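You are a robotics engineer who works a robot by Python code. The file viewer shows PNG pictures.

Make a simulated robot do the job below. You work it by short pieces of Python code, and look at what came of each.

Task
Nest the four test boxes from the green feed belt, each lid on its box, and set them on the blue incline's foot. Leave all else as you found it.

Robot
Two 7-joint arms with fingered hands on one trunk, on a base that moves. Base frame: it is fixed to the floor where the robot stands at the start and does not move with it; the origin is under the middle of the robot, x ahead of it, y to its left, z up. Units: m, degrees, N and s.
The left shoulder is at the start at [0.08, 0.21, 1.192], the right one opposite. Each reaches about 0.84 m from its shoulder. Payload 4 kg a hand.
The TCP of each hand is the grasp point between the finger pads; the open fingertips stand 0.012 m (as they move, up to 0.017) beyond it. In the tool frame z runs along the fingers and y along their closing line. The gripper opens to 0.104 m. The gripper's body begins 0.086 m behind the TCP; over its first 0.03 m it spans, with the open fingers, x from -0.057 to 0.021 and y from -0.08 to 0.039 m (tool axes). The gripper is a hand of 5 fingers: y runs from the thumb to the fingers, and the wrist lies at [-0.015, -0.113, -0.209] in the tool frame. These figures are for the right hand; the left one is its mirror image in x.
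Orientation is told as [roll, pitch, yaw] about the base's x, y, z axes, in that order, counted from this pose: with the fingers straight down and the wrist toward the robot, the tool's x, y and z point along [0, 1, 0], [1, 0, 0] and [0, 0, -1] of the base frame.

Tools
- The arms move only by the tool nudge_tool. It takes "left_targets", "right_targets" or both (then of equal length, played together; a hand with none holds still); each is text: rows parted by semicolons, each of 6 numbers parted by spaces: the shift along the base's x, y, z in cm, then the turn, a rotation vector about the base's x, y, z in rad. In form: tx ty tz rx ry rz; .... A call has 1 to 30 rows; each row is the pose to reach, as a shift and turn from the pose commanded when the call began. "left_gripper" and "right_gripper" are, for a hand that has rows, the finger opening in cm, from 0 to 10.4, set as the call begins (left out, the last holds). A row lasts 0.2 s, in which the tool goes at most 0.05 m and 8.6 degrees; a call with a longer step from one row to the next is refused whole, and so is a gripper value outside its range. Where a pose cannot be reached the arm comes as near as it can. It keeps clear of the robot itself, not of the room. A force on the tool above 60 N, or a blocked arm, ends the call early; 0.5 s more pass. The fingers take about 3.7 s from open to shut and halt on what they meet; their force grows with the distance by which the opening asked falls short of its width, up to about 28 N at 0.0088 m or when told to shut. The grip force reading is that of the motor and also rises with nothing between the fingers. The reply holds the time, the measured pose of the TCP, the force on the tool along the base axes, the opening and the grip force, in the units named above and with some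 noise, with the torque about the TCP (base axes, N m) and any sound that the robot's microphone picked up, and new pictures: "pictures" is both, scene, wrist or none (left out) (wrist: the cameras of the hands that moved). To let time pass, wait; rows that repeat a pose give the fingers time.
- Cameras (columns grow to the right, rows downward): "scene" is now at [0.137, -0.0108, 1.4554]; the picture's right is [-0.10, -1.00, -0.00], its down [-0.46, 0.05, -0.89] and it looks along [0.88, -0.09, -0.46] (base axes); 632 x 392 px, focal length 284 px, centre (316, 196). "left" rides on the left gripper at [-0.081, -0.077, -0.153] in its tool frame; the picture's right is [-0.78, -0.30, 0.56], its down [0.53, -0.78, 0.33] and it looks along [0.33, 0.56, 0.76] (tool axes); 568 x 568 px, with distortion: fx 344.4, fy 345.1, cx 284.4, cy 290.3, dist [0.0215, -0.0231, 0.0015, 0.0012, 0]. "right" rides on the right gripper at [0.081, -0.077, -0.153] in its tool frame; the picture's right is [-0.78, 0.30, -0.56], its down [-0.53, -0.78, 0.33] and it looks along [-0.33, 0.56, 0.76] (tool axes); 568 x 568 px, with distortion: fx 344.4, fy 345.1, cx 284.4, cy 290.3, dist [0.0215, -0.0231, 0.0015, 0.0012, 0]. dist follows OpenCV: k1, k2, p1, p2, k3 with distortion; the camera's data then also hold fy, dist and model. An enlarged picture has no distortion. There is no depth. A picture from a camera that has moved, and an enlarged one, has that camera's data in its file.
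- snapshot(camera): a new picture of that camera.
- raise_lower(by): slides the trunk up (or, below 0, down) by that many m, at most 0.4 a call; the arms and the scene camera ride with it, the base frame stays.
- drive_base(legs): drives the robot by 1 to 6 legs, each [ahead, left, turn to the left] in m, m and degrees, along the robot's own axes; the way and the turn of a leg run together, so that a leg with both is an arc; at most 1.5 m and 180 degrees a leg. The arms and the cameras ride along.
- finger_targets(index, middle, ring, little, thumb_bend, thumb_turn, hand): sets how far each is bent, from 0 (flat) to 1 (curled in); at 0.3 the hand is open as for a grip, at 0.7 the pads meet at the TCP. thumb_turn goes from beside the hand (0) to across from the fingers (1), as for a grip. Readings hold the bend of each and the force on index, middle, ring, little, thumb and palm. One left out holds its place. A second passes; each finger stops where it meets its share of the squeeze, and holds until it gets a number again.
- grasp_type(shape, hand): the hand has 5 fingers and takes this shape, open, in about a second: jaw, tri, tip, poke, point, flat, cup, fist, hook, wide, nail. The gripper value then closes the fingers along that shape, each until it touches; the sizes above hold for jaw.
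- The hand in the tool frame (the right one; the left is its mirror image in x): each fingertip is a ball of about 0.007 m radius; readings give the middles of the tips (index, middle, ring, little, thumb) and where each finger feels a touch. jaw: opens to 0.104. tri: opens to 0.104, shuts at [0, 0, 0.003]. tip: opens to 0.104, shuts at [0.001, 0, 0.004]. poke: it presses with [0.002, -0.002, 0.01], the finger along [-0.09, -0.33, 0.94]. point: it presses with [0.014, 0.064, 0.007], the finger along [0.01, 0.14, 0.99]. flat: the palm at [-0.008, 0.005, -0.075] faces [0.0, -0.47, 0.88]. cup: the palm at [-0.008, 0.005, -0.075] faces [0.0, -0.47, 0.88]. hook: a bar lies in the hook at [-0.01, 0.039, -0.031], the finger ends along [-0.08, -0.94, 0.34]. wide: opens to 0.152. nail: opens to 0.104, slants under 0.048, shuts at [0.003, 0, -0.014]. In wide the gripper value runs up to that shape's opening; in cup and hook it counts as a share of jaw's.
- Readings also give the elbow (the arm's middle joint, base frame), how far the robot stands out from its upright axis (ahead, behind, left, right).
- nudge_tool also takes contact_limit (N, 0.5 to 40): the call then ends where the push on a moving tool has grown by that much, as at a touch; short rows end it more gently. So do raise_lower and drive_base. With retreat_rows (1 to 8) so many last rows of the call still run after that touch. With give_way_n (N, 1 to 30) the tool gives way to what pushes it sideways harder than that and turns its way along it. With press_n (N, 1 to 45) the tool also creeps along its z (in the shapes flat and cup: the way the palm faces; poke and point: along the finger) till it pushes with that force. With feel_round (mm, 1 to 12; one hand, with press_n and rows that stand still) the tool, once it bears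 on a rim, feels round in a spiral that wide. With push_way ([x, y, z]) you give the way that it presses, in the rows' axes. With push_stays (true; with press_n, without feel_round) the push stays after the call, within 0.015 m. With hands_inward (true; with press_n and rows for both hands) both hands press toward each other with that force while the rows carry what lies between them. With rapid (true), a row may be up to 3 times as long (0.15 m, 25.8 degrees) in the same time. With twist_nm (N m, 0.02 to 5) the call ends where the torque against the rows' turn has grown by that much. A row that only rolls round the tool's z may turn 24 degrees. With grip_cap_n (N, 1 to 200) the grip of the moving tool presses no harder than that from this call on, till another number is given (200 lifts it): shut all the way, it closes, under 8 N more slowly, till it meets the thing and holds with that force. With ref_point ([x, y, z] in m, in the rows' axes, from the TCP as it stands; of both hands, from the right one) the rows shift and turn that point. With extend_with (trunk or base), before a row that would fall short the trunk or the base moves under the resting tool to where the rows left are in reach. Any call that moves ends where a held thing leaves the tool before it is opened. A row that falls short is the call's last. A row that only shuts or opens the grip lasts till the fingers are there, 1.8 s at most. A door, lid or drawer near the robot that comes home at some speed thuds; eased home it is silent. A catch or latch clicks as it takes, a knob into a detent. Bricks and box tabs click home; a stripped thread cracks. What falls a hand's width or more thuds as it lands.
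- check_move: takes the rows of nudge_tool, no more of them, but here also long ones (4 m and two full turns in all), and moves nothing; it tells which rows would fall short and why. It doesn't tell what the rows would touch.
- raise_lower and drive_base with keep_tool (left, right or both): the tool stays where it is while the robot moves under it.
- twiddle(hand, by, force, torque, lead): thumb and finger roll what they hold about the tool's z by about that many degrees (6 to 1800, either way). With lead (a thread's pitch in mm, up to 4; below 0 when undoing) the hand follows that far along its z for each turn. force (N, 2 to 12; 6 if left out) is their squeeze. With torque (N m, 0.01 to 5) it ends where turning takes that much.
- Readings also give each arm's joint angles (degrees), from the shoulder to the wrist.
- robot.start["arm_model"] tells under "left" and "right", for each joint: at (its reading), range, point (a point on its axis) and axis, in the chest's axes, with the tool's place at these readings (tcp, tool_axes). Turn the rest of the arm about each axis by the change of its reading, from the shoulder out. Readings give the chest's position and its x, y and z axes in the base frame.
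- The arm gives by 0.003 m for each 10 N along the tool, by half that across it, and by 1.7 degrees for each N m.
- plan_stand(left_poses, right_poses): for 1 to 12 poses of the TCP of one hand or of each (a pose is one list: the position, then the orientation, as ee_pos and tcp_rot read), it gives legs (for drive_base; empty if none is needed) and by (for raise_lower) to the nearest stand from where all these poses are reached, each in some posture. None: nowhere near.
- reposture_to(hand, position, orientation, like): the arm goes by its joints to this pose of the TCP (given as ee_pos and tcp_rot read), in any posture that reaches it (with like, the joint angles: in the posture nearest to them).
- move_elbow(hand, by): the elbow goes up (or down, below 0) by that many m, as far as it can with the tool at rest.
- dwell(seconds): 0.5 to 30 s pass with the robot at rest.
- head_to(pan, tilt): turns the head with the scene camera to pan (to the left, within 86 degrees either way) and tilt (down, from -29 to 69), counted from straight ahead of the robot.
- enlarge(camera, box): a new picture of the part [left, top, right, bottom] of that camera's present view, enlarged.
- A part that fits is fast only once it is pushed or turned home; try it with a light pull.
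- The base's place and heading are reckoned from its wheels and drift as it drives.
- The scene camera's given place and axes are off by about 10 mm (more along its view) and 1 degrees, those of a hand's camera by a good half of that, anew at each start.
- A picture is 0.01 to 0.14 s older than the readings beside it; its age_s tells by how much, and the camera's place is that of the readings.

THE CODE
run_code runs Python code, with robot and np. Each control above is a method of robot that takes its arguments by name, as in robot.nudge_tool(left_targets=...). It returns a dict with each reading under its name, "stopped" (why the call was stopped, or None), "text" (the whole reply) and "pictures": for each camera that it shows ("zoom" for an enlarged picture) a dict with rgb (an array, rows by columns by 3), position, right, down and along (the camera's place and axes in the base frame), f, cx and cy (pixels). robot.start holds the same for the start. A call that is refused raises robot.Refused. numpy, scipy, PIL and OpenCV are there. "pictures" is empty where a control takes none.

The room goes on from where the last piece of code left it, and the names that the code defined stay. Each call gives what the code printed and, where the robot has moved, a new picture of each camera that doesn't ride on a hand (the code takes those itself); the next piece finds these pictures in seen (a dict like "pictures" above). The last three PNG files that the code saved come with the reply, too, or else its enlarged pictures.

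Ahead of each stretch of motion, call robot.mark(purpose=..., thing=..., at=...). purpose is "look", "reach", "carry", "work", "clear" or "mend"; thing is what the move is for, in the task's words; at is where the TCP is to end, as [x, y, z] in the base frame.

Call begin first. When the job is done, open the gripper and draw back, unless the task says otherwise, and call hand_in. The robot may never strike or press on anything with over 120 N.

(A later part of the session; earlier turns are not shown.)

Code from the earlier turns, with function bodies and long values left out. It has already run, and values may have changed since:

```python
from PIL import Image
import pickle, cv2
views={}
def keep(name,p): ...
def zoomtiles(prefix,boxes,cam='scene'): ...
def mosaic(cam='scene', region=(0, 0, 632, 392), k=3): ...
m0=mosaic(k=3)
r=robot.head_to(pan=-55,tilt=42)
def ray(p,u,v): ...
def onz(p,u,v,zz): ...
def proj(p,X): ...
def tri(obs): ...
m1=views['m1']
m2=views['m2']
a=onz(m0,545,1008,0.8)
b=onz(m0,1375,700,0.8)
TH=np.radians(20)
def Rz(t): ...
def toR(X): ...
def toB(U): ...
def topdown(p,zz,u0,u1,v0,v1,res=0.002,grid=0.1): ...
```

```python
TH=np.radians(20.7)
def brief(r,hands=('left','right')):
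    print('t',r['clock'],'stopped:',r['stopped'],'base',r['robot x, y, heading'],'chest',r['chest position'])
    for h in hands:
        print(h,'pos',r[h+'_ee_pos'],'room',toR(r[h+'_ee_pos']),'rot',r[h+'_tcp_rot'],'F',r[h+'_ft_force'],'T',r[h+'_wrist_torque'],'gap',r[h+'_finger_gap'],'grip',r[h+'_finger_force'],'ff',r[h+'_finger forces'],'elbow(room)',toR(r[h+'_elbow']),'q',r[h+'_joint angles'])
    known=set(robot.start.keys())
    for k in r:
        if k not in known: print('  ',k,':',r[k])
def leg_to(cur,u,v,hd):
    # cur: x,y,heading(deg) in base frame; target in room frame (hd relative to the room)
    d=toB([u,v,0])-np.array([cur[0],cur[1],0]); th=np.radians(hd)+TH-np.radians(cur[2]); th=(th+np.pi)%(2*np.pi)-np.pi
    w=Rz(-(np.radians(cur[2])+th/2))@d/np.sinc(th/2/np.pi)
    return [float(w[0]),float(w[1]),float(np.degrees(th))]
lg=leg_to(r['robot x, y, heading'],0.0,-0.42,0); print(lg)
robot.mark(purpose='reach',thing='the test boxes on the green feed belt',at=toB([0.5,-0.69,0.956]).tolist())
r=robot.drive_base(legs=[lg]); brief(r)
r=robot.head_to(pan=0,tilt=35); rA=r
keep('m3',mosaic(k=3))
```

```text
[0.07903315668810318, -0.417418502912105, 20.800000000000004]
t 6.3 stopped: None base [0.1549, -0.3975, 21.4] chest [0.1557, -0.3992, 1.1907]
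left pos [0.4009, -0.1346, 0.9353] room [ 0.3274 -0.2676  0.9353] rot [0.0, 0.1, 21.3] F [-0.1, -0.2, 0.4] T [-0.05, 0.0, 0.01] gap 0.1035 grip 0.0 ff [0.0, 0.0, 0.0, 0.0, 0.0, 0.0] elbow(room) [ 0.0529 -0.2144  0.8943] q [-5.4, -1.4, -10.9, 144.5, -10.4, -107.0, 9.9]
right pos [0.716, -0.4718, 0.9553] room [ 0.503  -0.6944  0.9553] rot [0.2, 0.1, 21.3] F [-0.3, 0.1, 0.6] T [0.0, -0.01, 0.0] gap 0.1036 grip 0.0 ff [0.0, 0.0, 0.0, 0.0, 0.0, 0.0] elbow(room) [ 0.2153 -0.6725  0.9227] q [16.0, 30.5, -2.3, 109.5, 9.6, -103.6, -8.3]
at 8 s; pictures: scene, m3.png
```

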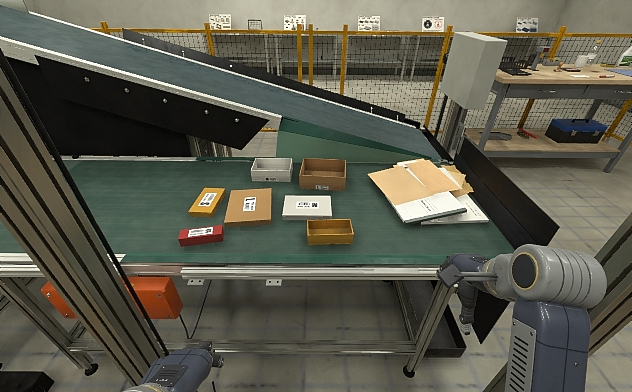

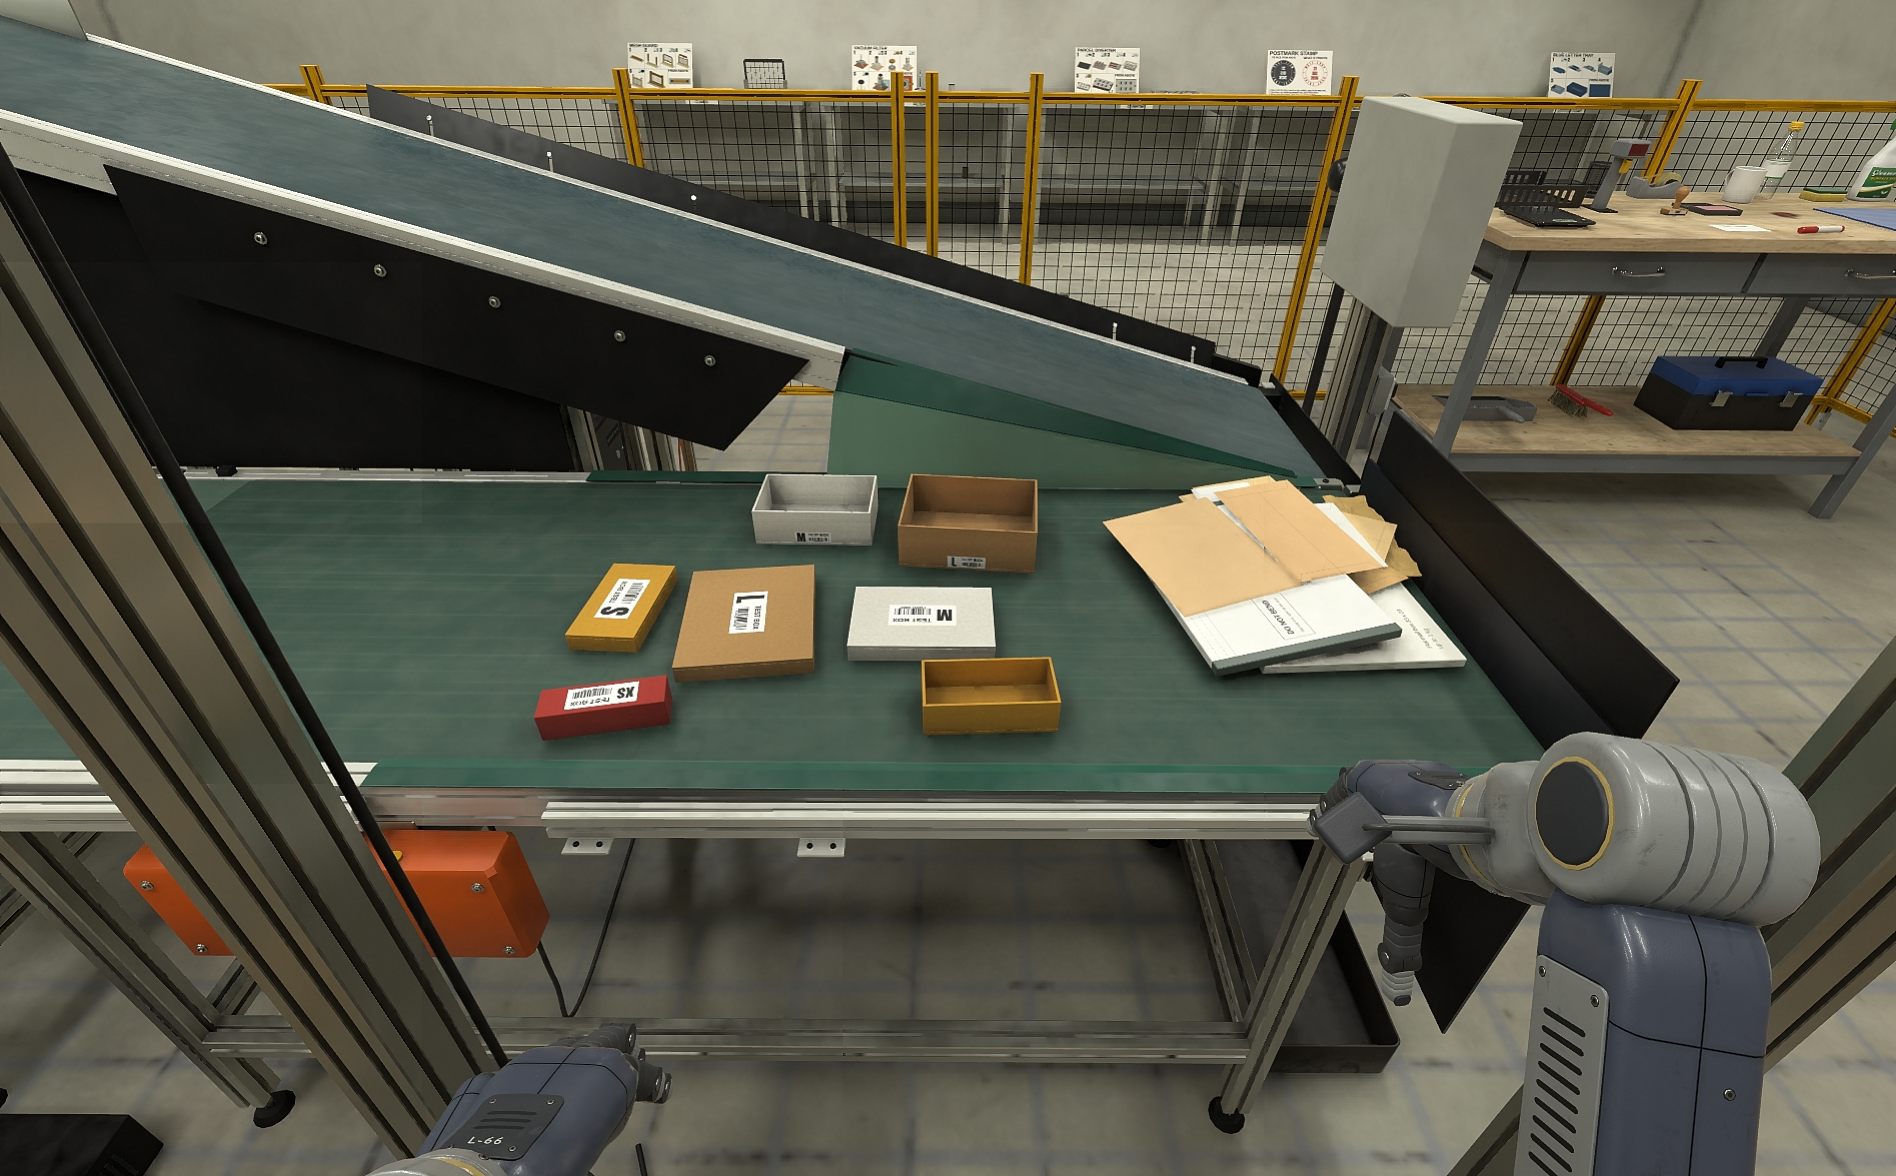

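```python
m3=views['m3']
views['m3b']=mosaic(region=(165,145,375,260),k=6); keep('m3b',views['m3b'])
pairs={'S far right':((1019,709),(1052,657)),'S far left':((918,743),(922,660)),'S bot left':((948,805),(924,734)),
'XS bot':((572,941),(542,740)),'Slid bot':((531,846),(570,650)),'M bot':((664,689),(757,544)),'L bot':((819,673),(899,566)),'L top':((907,571),(1037,479)),
'screw1':((456,508),(619,335)),'screw2':((564,517),(710,360)),'rail end':((702,484),(846,348)),'foot near':((1107,527),(1325,482)),'pin1':((882,432),(1114,325)),'pin2':((948,442),(1193,348)),
'panel far':((1146,463),(1392,410)),'panel near':((1434,599),(1680,680)),'bracket':((903,938),(808,845)),'cab':((1129,245),(1523,123)),'cab2':((1113,398),(1451,325)),'cab3':((1068,402),(1396,327)),'leg':((1187,1088),(1226,1114)),'mail':((974,594),(1103,523)),'benchleg':((1338,500),(1821,517)),'footfar':((1003,466),(1258,386))}
for k,(a,b) in pairs.items():
    X,e=tri([(m0,*a),(m3,*b)]); print(k,toR(X),e)
for h in ('left','right'):
    q=robot.snapshot(camera=h)['pictures'][h]; keep('h_'+h,q); print({k:v for k,v in q.items() if k!='rgb'})
```

```text
S far right [ 0.8865 -0.5381  0.8161] [array([ 0. , -0.2]), array([-0. ,  0.2])]
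S far left [ 0.8729 -0.3898  0.8222] [array([ 0.1, -0. ]), array([-0.,  0.])]
S bot left [ 0.7992 -0.3938  0.7813] [array([0.4, 1.2]), array([-0. , -1.3])]
XS bot [0.777  0.0105 0.7924] [array([0.6, 2.7]), array([ 0.2, -2.4])]
Slid bot [0.9298 0.0386 0.7901] [array([0.6, 2.3]), array([ 0.1, -2.1])]
M bot [ 1.1698 -0.1416  0.7912] [array([0.4, 1.7]), array([-0. , -1.6])]
L bot [ 1.123  -0.3483  0.7852] [array([0.4, 1.3]), array([-0. , -1.4])]
L top [ 1.2591 -0.5472  0.8472] [array([-0. , -0.5]), array([-0.1,  0.6])]
screw1 [1.3379 0.0577 1.0358] [array([0.1, 0.2]), array([-0. , -0.1])]
screw2 [ 1.3395 -0.0668  0.999 ] [array([0.1, 0.4]), array([-0.1, -0.4])]
rail end [ 1.368  -0.2632  1.0065] [array([ 0. , -0.3]), array([-0. ,  0.3])]
foot near [ 1.3684 -1.026   0.7884] [array([0.1, 0.5]), array([ 0. , -0.6])]
pin1 [ 1.8301 -0.7415  0.8935] [array([0.1, 0.4]), array([-0. , -0.4])]
pin2 [ 1.8389 -0.9092  0.8442] [array([0.1, 0.4]), array([ 0. , -0.4])]
panel far [ 1.3428 -1.0835  0.9219] [array([-0. , -0.6]), array([-0.1,  0.8])]
panel near [ 0.7528 -1.1174  0.9028] [array([-0.2, -0.5]), array([0. , 0.9])]
bracket [ 0.6762 -0.2825  0.7504] [array([0.6, 1.6]), array([ 0.1, -1.7])]
cab [ 2.0674 -1.5549  1.2241] [array([0. , 0.5]), array([ 0.2, -0.7])]
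cab2 [ 2.0739 -1.5527  0.8165] [array([0.1, 0.2]), array([ 0. , -0.2])]
cab3 [ 2.2402 -1.5146  0.7635] [array([0.3, 2.1]), array([ 0.3, -2.6])]
leg [ 0.7904 -0.8795 -0.0791] [array([0.7, 1. ]), array([-0.2, -1.4])]
mail [ 1.2036 -0.6414  0.8072] [array([0.2, 0.6]), array([-0. , -0.6])]
benchleg [ 2.6386 -3.3362 -0.0087] [array([0.1, 0.3]), array([ 0. , -0.4])]
footfar [ 1.835  -1.0567  0.7645] [array([0.1, 0.1]), array([-0. , -0.1])]
{'position': array([ 0.3586, -0.2381,  1.0869]), 'right': array([ 0.0075, -0.8307, -0.5567]), 'down': array([-0.9187,  0.2141, -0.3318]), 'along': array([ 0.3948,  0.5139, -0.7616]), 'f': 344.4, 'cx': 284.4, 'cy': 290.3, 'fy': 345.1, 'dist': array([ 0.0215, -0.0231,  0.0015,  0.0012,  0.    ]), 'model': 'radial', 'age_s': 0.037}
{'position': array([ 0.6134, -0.421 ,  1.109 ]), 'right': array([ 0.56  , -0.6157,  0.5544]), 'down': array([-0.53  , -0.7805, -0.3314]), 'along': array([ 0.6368, -0.1082, -0.7634]), 'f': 344.4, 'cx': 284.4, 'cy': 290.3, 'fy': 345.1, 'dist': array([ 0.0215, -0.0231,  0.0015,  0.0012,  0.    ]), 'model': 'radial', 'age_s': 0.044}
at 8 s; pictures: m3b.png, h_left.png, h_right.png
```

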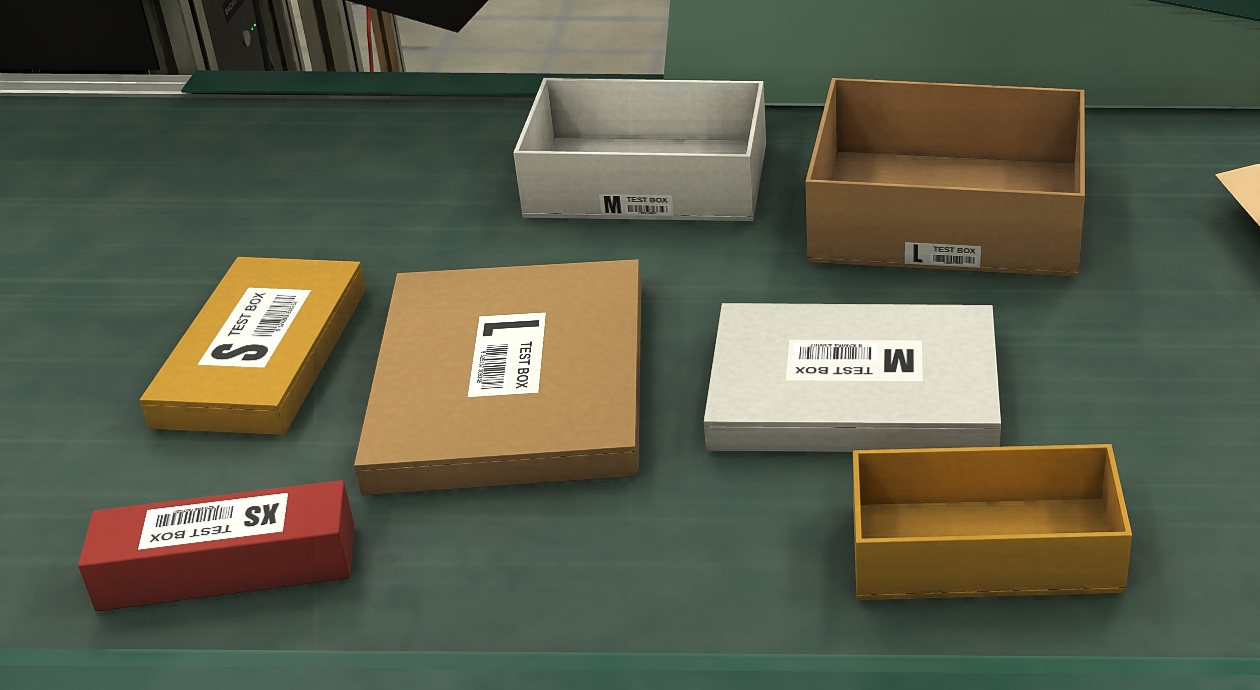

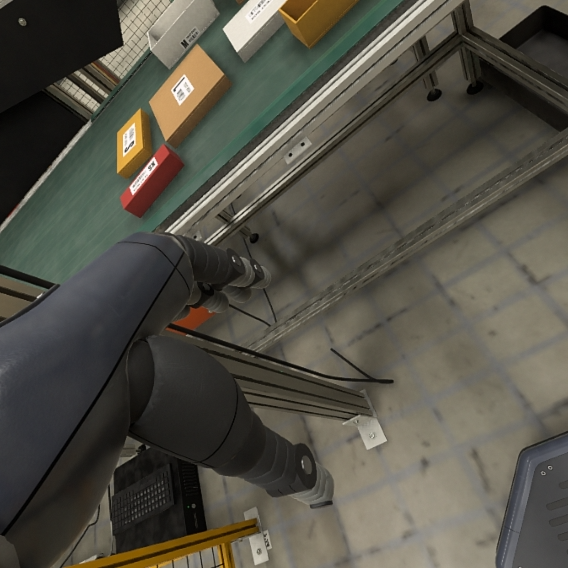

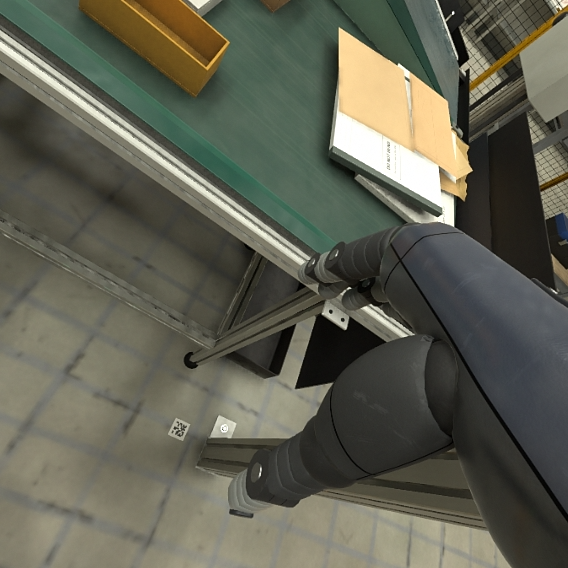

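```python
from scipy.optimize import least_squares
from scipy.spatial.transform import Rotation as Rot
from scipy import ndimage as ndi
# corners: FL,FR,NR,NL top ; NL,NR bottom
clk={'m3b':{'XS':[(93,510),(344,481),(338,535),(79,566),(95,611),(349,577)],
'Sl':[(237,257),(360,262),(277,405),(140,401),(149,430),(285,434)],
'Ll':[(397,273),(639,260),(636,446),(355,464),(361,495),(637,476)],
'Ml':[(722,303),(993,305),(1001,423),(704,422),(705,450),None],
'S':[(853,451),(1112,445),(1132,533),(855,540),(857,600),(1126,592)],
'M':[(543,78),(764,81),(750,155),(514,153),(522,217),(753,220)],
'L':[(832,78),(1085,90),(1085,195),(806,181),(808,261),(1079,276)]},
'm0b':{'XS':[(204,821),(462,702),(496,752),(231,877),(245,925),(503,797)],
'Sl':[(156,534),(302,503),(321,660),(154,703),(162,733),(326,689)],
'Ll':[(352,502),(593,425),(718,585),(450,689),None,(720,613)],
'Ml':[(704,441),(944,378),(1022,470),(766,545),(769,572),None],
'S':[(934,524),(1137,457),(1206,519),(994,596),(996,653),(1200,573)],
'M':[(390,281),(614,237),(655,303),(415,353),(427,419),(660,366)],
'L':[(686,217),(914,180),(982,264),(732,309),(738,388),(981,340)]}}
names=['XS','Sl','Ll','Ml','S','M','L']
SG=np.array([[1,1,1],[1,-1,1],[-1,-1,1],[-1,1,1],[-1,1,0],[-1,-1,0],[1,-1,0],[1,1,0]],float)
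def corners(o,z0):
    u,v,yaw,a,b,h=o[:6]
    return toB((SG*[a/2,b/2,h])@Rz(yaw).T+[u,v,z0])
def corr(p,c,s=None):
    # c: rotvec(3), shift(3) in the camera's axes; s: stand correction dx,dy,dth about the camera
    A=np.stack([p['right'],p['down'],p['along']],1)
    U_,_,Vt=np.linalg.svd(A);A=U_@Vt
    pos=p['position']+A@c[3:6]; A=A@Rot.from_rotvec(c[:3]).as_matrix()
    if s is not None:
        A=Rz(s[2])@A; pos=pos+[s[0],s[1],0]
    q=dict(p); q.update(position=pos,right=A[:,0],down=A[:,1],along=A[:,2]); return q
x0=[]
for n in names:
    P=np.array([toR(onz(views['m3b'],*c,0.83)) for c in clk['m3b'][n][:4]])
    x0+= [P[:,0].mean(),P[:,1].mean(),0,np.linalg.norm(P[0]-P[3]),np.linalg.norm(P[0]-P[1]),0.04]
x0=np.array(x0+[0.79]+[0]*9)
def res(x):
    out=[];c=x[43:49];s=x[49:52]
    for vn in clk:
        p=corr(views[vn],c,s if vn=='m0b' else None)
        for i,n in enumerate(names):
            q=proj(p,corners(x[6*i:6*i+6],x[42]))
            for j,k in enumerate(clk[vn][n]):
                if k: out+=list(q[j]-k)
    return np.r_[out,c[:3]/0.012,c[3:]/0.008,s/[0.004,0.004,0.005]]
f=least_squares(res,x0);x=f.x
print(np.std(f.fun),x[42],np.degrees(x[43:46]),x[46:])
obj={n:x[6*i:6*i+6].copy() for i,n in enumerate(names)};Z0=x[42];cs=x[43:49].copy();s0=x[49:52].copy()
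for n in names: print(n,obj[n][:2],np.degrees(obj[n][2]).round(1),obj[n][3:]*1000)
```

```text
0.6781347013389267 0.7986246531629297 [ 0.1179  0.476  -0.4019] [ 0.002  -0.0131  0.0206 -0.0007 -0.0023  0.0076]
XS [ 0.8239 -0.0665] 12.0 [ 42.7785 127.506   31.2832]
Sl [ 1.013  -0.0255] -2.7 [152.0464  81.9064  21.1893]
Ll [ 0.9882 -0.1867] 7.2 [192.2813 155.0824  21.3783]
Ml [ 0.9859 -0.398 ] 0.5 [118.9999 171.8318  21.3371]
S [ 0.8449 -0.4735] 3.3 [ 71.9807 142.8375  41.3134]
M [ 1.2332 -0.2386] -0.3 [109.4335 163.1193  52.6906]
L [ 1.1929 -0.4586] -4.4 [147.188  183.9753  63.8526]
at 8 s; pictures: none, as the robot has not moved
```

```python
hl=views['h_left'];hr=views['h_right']
m3c=corr(m3,cs);m0c=corr(m0,cs,s0);m1c=corr(m1,cs,s0);m2c=corr(m2,cs,s0)
# base corner in the robot's frame
def torobot(p,xyh):
    R=Rz(-np.radians(xyh[2]));q=dict(p)
    q.update(position=R@(p['position']-[xyh[0],xyh[1],0]),right=R@p['right'],down=R@p['down'],along=R@p['along']);return q
print('base corner',tri([(torobot(corr(m1,cs),[0,0,0]),627,682),(torobot(hl,[0.1557,-0.3992,21.3]),546,470)]))
print('base corner',tri([(torobot(corr(m1,cs),[0,0,0]),627,659),(torobot(hl,[0.1557,-0.3992,21.3]),519,453)]))
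for nm,ob in {'bar top/leg':[(m3c,1246,1037),(m0c,1203,1003),(m1c,1024,447),(hr,218,343)],'leg foot':[(m3c,1226,1114),(m0c,1187,1088),(m1c,978,487),(hr,191,360)],
  'bracket':[(m3c,808,845),(m0c,903,938),(hl,292,155)],'Lpost bolt':[(m1c,628,599),(hl,372,435)],'Rpost bolt':[(m1c,1073,545),(hr,224,429)],'Rpost':[(m1c,1075,599),(hr,196,466)],'orange':[(m3c,505,832),(m0c,575,1060)]}.items():
    X,e=tri(ob);print(nm,toR(X),e)
AM=robot.start['arm_model']
def fk(h,q,full=False):
    m=AM[h];R=np.eye(3);t=np.zeros(3);pts=[];axs=[]
    for i in range(7):
        p_=np.array(m['point'][i]);a=np.array(m['axis'][i]);a=a/np.linalg.norm(a)
        pts.append(R@p_+t);axs.append(R@a)
        Ri=Rot.from_rotvec(a*np.radians(q[i]-m['at'][i])).as_matrix()
        t=R@(p_-Ri@p_)+t;R=R@Ri
    P=R@np.array(m['tcp'])+t;A=R@np.array(m['tool_axes']).T
    return (P,A,np.array(pts),np.array(axs)) if full else (P,A)
P,A,pts,axs=fk('left',AM['left']['at'],True)
print(np.linalg.norm(pts[3]-pts[1]),np.linalg.norm(pts[5]-pts[3]))
q=list(AM['left']['at']);q[3]=2;pts=fk('left',q,True)[2];print('max',np.linalg.norm(pts[5]-pts[1]))
print(robot.check_move(left_targets='45 17 -8 0 0 0')['text'])
print(robot.check_move(left_targets='36 14 -8 0 0 0'))
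```

```text
base corner (array([0.2085, 0.0841, 0.317 ]), [array([-3.6, -1.3]), array([ 3.7, -2. ])])
base corner (array([0.2429, 0.1031, 0.3029]), [array([-5. , -2.4]), array([ 5.4, -2.3])])
bar top/leg [ 0.7762 -0.8535  0.2477] [array([ 0.2, -0.4]), array([-0.5, -4.2]), array([-1.7,  0.5]), array([-0.9,  1.5])]
leg foot [ 0.7743 -0.8643  0.0228] [array([-3.1, -1.1]), array([ 2.1, -4.1]), array([-2.5,  0.3]), array([0.2, 1.6])]
bracket [ 0.6853 -0.2947  0.7645] [array([-2.1,  2.6]), array([-2.7,  3.5]), array([ 1., -5.])]
Lpost bolt [0.4065 0.0103 0.0591] [array([0.2, 2.4]), array([-1.1, -1.6])]
Rpost bolt [ 0.6313 -1.0465  0.0505] [array([-0.6, -0.8]), array([-0. ,  0.7])]
Rpost [ 0.5084 -1.0149  0.0405] [array([-2.1, -2.3]), array([0.1, 2.2])]
orange [0.7013 0.0042 0.7582] [array([-0.4,  2.5]), array([-0.5, -2.9])]
0.3007077152319175 0.3007354152739581
max 0.599316182158259
left hand would fall short: row 1 (row 1: joint 4 at its end (1 is at the shoulder); short by 0.029 m and 0.0 degrees; no clear posture reaches the last pose from here; it does with the base 0.1 m ahead and 0.0 to the left; with extend_with the robot looks for a place from which the rows are in reach)
left fingertips at the last pose, as now bent (base frame): [[0.905, 0.051, 0.852], [0.9, 0.067, 0.851], [0.895, 0.083, 0.855], [0.886, 0.096, 0.874], [0.794, 0.014, 0.853]]
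{'stopped': None, 'text': 'every row is in reach\nleft fingertips at the last pose, as now bent (base frame): [[0.815, 0.021, 0.852], [0.81, 0.037, 0.851], [0.805, 0.053, 0.855], [0.796, 0.066, 0.874], [0.704, -0.016, 0.853]]', 'every row is in reach': '', 'left fingertips at the last pose, as now bent (base frame)': [[0.815, 0.021, 0.852], [0.81, 0.037, 0.851], [0.805, 0.053, 0.855], [0.796, 0.066, 0.874], [0.704, -0.016, 0.853]], 'pictures': {}}
at 8 s; pictures: scene
```

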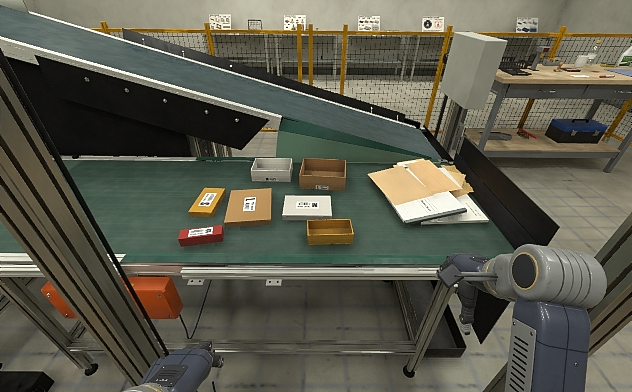

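```python
lg=leg_to(rA['robot x, y, heading'],0.462,-0.455,0); print(lg)
robot.mark(purpose='reach',thing='the test boxes on the green feed belt',at=toB([0.79,-0.30,0.935]).tolist())
r=robot.drive_base(legs=[lg]); brief(r)
r=robot.head_to(pan=8,tilt=50); rB=r
keep('m4',mosaic(k=3))
for h in ('left','right'):
    keep('h4_'+h,robot.snapshot(camera=h)['pictures'][h])
print(toR(r['chest position']),r['chest axes'])
```

```text
[0.4574626634994455, -0.03110941957662712, -0.7000000000000074]
t 11.3 stopped: None base [0.595, -0.264, 21.0] chest [0.5959, -0.2623, 1.1908]
left pos [0.8423, -0.0001, 0.9345] room [ 0.7879 -0.2978  0.9345] rot [0.0, 0.1, 21.0] F [0.4, 0.7, 0.0] T [-0.01, 0.0, 0.0] gap 0.1035 grip 0.0 ff [0.0, 0.1, 0.0, 0.0, 0.0, 0.0] elbow(room) [ 0.5147 -0.2426  0.8924] q [-5.3, -1.3, -10.8, 144.4, -10.3, -107.0, 9.8]
right pos [1.1556, -0.3362, 0.955] room [ 0.9622 -0.723   0.955 ] rot [0.0, 0.2, 21.1] F [-0.5, -0.1, -0.3] T [-0.01, 0.03, 0.0] gap 0.1036 grip 0.0 ff [0.1, 0.0, 0.1, 0.0, 0.0, 0.0] elbow(room) [ 0.6739 -0.701   0.9266] q [16.0, 30.6, -2.3, 109.5, 9.6, -103.6, -8.2]
[ 0.4642 -0.4559  1.1908] [[0.9333, 0.3591, -0.0018], [-0.3591, 0.9333, 0.0003], [0.0018, 0.0004, 1.0]]
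at 12 s; pictures: scene, m4.png, h4_left.png, h4_right.png
```

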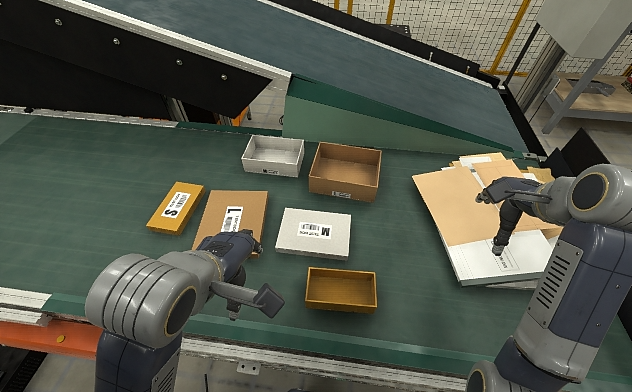

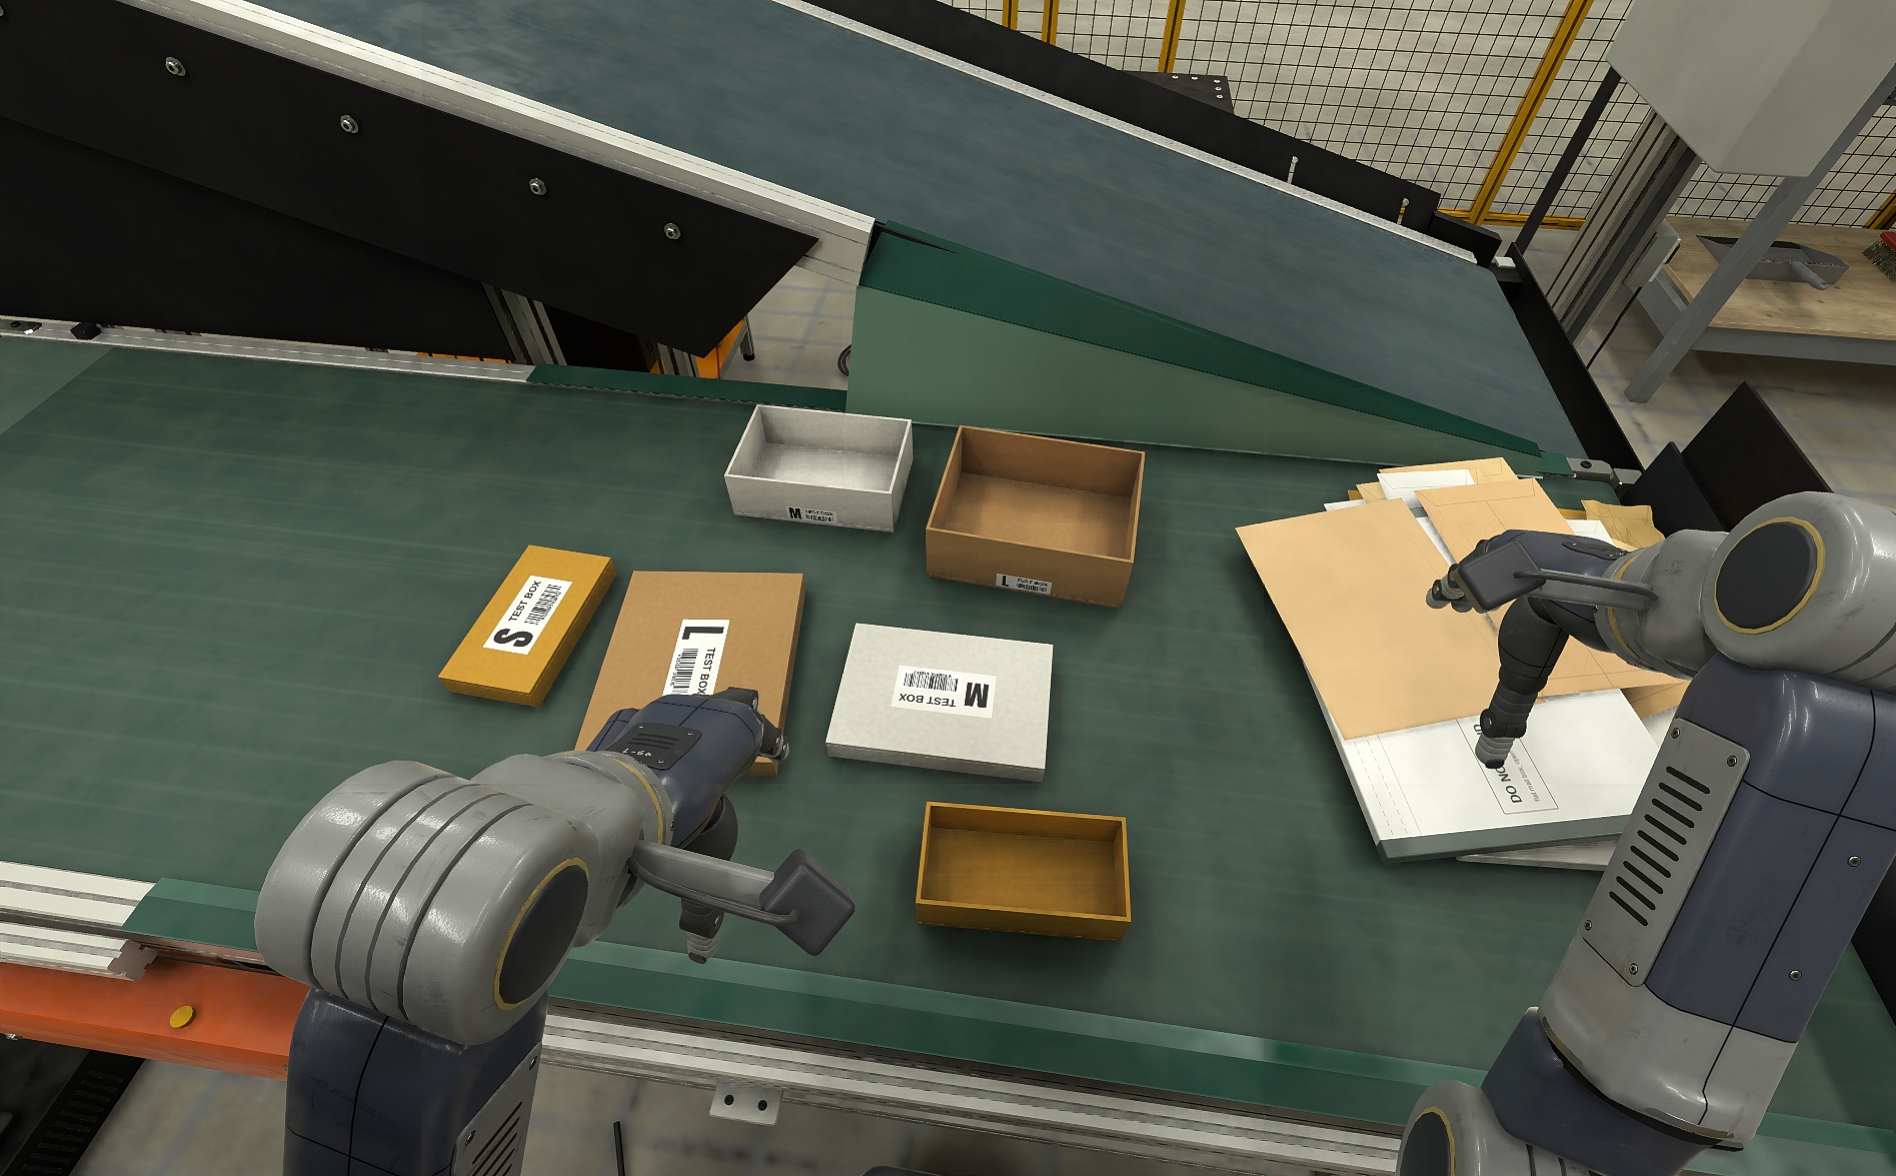

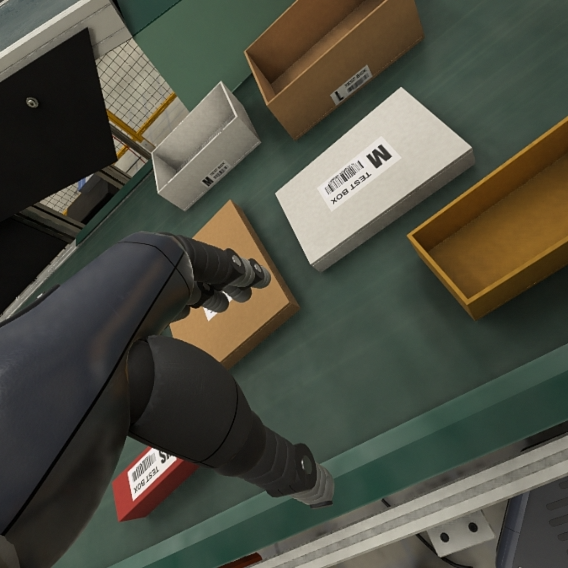

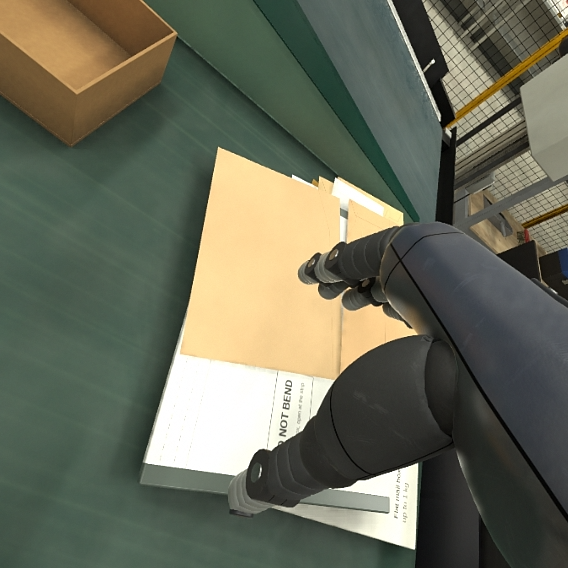

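```python
src=r'''
def mosaic(cam='scene',region=None,k=3):
    base=robot.snapshot(camera=cam)['pictures'][cam]
    H0,W0=base['rgb'].shape[:2]
    x0,y0,x1,y1=region or (0,0,W0,H0)
    tw,th=W0/k,H0/k
    W,H=int((x1-x0)*k),int((y1-y0)*k)
    out=np.zeros((H,W,3),np.uint8); ov=2 if cam=='scene' else 8
    f=base['f']*k; cx=(base['cx']-x0)*k; cy=(base['cy']-y0)*k
    nx=int(np.ceil((x1-x0-ov)/(tw-ov))); ny=int(np.ceil((y1-y0-ov)/(th-ov)))
    xs=np.linspace(x0,x1-tw,nx) if nx>1 else [min(x0,W0-tw)]
    ys=np.linspace(y0,y1-th,ny) if ny>1 else [min(y0,H0-th)]
    ts=[base]
    for yy in ys:
        for xx in xs:
            t=robot.enlarge(camera=cam,box=[float(xx),float(yy),float(min(W0,xx+tw)),float(min(H0,yy+th))])['pictures']['zoom']; ts.append(t)
            s=f/t['f']; sy=f/t.get('fy',t['f'])
            M=np.array([[s,0,cx-s*t['cx']+0.5*(s-1)],[0,sy,cy-sy*t['cy']+0.5*(sy-1)]])
            w=cv2.warpAffine(t['rgb'],M,(W,H),flags=cv2.INTER_LINEAR)
            m=cv2.warpAffine(np.full(t['rgb'].shape[:2],255,np.uint8),M,(W,H))==255
            out[m]=w[m]
    d={kk:np.mean([t[kk] for t in ts],0) for kk in ('position','right','down','along')}
    d.update(rgb=out,f=f,cx=cx,cy=cy,cam=cam); return d
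def cam(vn,P):
    p=views[vn]; c=P['cam_'+p['cam']]+P.get('v_'+vn,0)
    return corr(p,c,P.get('st_'+p.get('stand','x')))
def frame(n,P):
    # n: instance name 'M' or 'M@2'; pose: u,v,yaw ; extra: dz,rx,ry
    po=P['p_'+n]; e=P.get('e_'+n,np.zeros(3))
    R=Rz(TH)@Rot.from_rotvec([e[1],e[2],0]).as_matrix()@Rz(po[2])
    return R,toB([po[0],po[1],P['z0'][0]+e[0]])
def kind(n): return n.split('@')[0]
OPEN=('S','M','L')
def edges_of(k):
    E=[];c=[(1,1),(1,-1),(-1,-1),(-1,1)]
    for i in range(4):
        a,b=c[i],c[(i+1)%4]
        E.append(((*a,1,0),(*b,1,0),'top')); E.append(((*a,0,0),(*b,0,0),'bot')); E.append(((*a,0,0),(*a,1,0),'ver'))
        if k in OPEN: E.append(((*a,1,1),(*b,1,1),'in'))
    return E
def loc(n,P,S):
    d=P['d_'+kind(n)]; S=np.atleast_2d(np.asarray(S,float)); t=P['wall'][0]
    return np.stack([S[:,0]*(d[0]/2-t*S[:,3]),S[:,1]*(d[1]/2-t*S[:,3]),S[:,2]*d[2]],1)
def wpt(n,P,S):
    R,c=frame(n,P); return loc(n,P,S)@R.T+c
def solids(n,P):
    a,b,h=P['d_'+kind(n)];t=P['wall'][0];a/=2;b/=2
    if kind(n) in OPEN: return [((-a,-b,0),(a,b,t)),((-a,-b,0),(-a+t,b,h)),((a-t,-b,0),(a,b,h)),((-a,-b,0),(a,-b+t,h)),((-a,b-t,0),(a,b,h))]
    return [((-a,-b,0),(a,b,h))]
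def visible(X,o,insts,P,own):
    vis=np.ones(len(X),bool)
    for n in insts:
        R,c=frame(n,P); A=(X-c)@R; D=(o-c)@R-A; D[np.abs(D)<1e-9]=1e-9
        m=0.00002 if n==own else -0.0006
        for lo,hi in solids(n,P):
            t1=(np.array(lo)+m-A)/D;t2=(np.array(hi)-m-A)/D
            tn=np.minimum(t1,t2).max(1);tf=np.maximum(t1,t2).min(1)
            vis&=~((tn<tf)&(tf>0)&(tn<1))
    return vis
def samples(vn,P,n,step=12):
    p=cam(vn,P);H,W=p['rgb'].shape[:2];out=[]
    for a,b,ty in edges_of(kind(n)):
        AB=wpt(n,P,[a,b])
        if ((AB-p['position'])@p['along']).min()<0.03: continue
        q=proj(p,AB);Lp=np.linalg.norm(q[1]-q[0])
        if Lp<14: continue
        m=int(np.clip(Lp/step,2,16)); e=max(0.07,8/Lp); s=np.linspace(e,1-e,m)[:,None]
        S=np.array(a)*(1-s)+np.array(b)*s; X=wpt(n,P,S); Q=proj(p,X)
        ok=visible(X,p['position'],views[vn]['insts'],P,n)&(Q[:,0]>12)&(Q[:,0]<W-12)&(Q[:,1]>12)&(Q[:,1]<H-12)
        tg=(q[1]-q[0])/Lp; nr=np.array([-tg[1],tg[0]])
        ctr=proj(p,wpt(n,P,[(np.array(a)+b)/2*[0.9,0.9,1,1]]))[0]
        if (ctr-q[0])@nr<0: nr=-nr
        mk=views[vn].get('mask')
        for i in np.where(ok)[0]:
            if mk is not None and mk[int(Q[i,1]),int(Q[i,0])]: continue
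            out.append((S[i],Q[i],tg,nr,ty))
    return out
def measure(vn,P,n,rng):
    v=views[vn]
    if 'fl' not in v: v['fl']=cv2.GaussianBlur(v['rgb'].astype(np.float32),(0,0),0.7)
    res=[]
    for S,Q,tg,nr,ty in samples(vn,P,n):
        ds=np.arange(-rng-3,rng+3.01,0.5);ts=np.arange(-5,5.1,1)
        G=(Q+ds[:,None,None]*nr+ts[None,:,None]*tg-0.5).astype(np.float32)
        pr=cv2.remap(v['fl'],G[...,0],G[...,1],cv2.INTER_LINEAR).mean(1)
        g=np.gradient(pr,0.5,axis=0);mag=np.linalg.norm(g,axis=1);lum=g[:,0]+0.5*g[:,1]
        if ty=='top': mag=mag*(lum>0)
        if ty=='in': mag=mag*(lum<0)
        pk=[i for i in range(6,len(ds)-6) if mag[i]>=mag[i-1] and mag[i]>mag[i+1] and mag[i]>4]
        if not pk: continue
        i=max(pk,key=lambda i:np.sqrt(mag[i])*np.exp(-0.5*(ds[i]/(0.7*rng))**2))
        den=mag[i-1]-2*mag[i]+mag[i+1]; d=ds[i]+0.25*(mag[i-1]-mag[i+1])/den
        res.append(np.r_[S,Q+d*nr,nr,{'top':1,'in':1,'ver':0.7,'bot':0.5}[ty]])
    return np.array(res)
def solve(P,free,vns,rngs=(6,3,2),only=None,extra=None,verbose=True,sig=0.8):
    P={k:np.array(v,float) for k,v in P.items()}
    for k,(mu,sd) in free.items():
        if k not in P: P[k]=np.zeros(len(sd))
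    keys=list(free);pri={k:(P[k].copy() if free[k][0] is None else np.zeros(len(P[k]))+free[k][0]) for k in keys}
    def unpack(x):
        Q=dict(P);i=0
        for k in keys: Q[k]=x[i:i+len(P[k])];i+=len(P[k])
        return Q
    for rng in rngs:
        obs={vn:{n:measure(vn,P,n,rng) for n in views[vn]['insts'] if (only is None or n in only) and n not in views[vn].get('skip',())} for vn in vns}
        def parts(Q):
            o={}
            for vn in vns:
                p=cam(vn,Q)
                for n,m in obs[vn].items():
                    if len(m): o[vn,n]=((proj(p,wpt(n,Q,m[:,:4]))-m[:,4:6])*m[:,6:8]).sum(1)*m[:,8]/sig
            return o
        def res(x):
            Q=unpack(x);e=np.concatenate(list(parts(Q).values()))
            e=np.sign(e)*np.sqrt(2*np.log1p(e*e/2)) if rng<=4 else np.sign(e)*np.sqrt(8*(np.sqrt(1+e*e/4)-1))
            return np.concatenate([e]+[(Q[k]-pri[k])/np.array(free[k][1]) for k in keys]+([extra(Q)] if extra else []))
        f=least_squares(res,np.concatenate([P[k] for k in keys]),x_scale='jac',max_nfev=25);P=unpack(f.x.copy())
    sd=unpack(np.sqrt(np.diag(np.linalg.inv(f.jac.T@f.jac))))
    if verbose:
        pp=parts(P)
        for vn in vns: print(vn,{n:(len(e),round(float(np.median(np.abs(e))*sig),2)) for (v_,n),e in pp.items() if v_==vn})
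    return P,sd
def overlay(vn,P,fn=None,crop=None,scale=1):
    im=views[vn]['rgb'].copy()
    if scale!=1: im=cv2.resize(im,None,fx=scale,fy=scale,interpolation=cv2.INTER_CUBIC)
    for n in views[vn]['insts']:
        for S,Q,tg,nr,ty in samples(vn,P,n):
            a=((Q-3*tg)*scale-0.5)*16;b=((Q+3*tg)*scale-0.5)*16
            cv2.line(im,tuple(int(t) for t in a),tuple(int(t) for t in b),(0,255,255) if ty!='in' else (255,0,255),1,cv2.LINE_AA,4)
    if crop: im=im[crop[1]*scale:crop[3]*scale,crop[0]*scale:crop[2]*scale]
    Image.fromarray(im).save(fn or 'ov_'+vn+'.png')
def show(P,ns,sd=None):
    for n in ns:
        e=P.get('e_'+n,np.zeros(3))
        print(n,'uv',P['p_'+n][:2],'yaw %.2f'%np.degrees(P['p_'+n][2]),'dims',(P['d_'+kind(n)]*1000).round(1),'zbot %.4f'%(P['z0'][0]+e[0]),'tilt',np.degrees(e[1:]).round(2), '' if sd is None else ('sd',(sd['p_'+n]*1000).round(2)))
'''
exec(src)
views['m4b']=mosaic('scene',(135,125,395,325),6)
views['hl4']=mosaic('left',None,3);views['hr4']=mosaic('right',None,3)
for vn in ('m4b','hl4','hr4'): Image.fromarray(views[vn]['rgb']).save(vn+'.png')
```

```text
at 12 s; pictures: m4b.png, hl4.png, hr4.png
```

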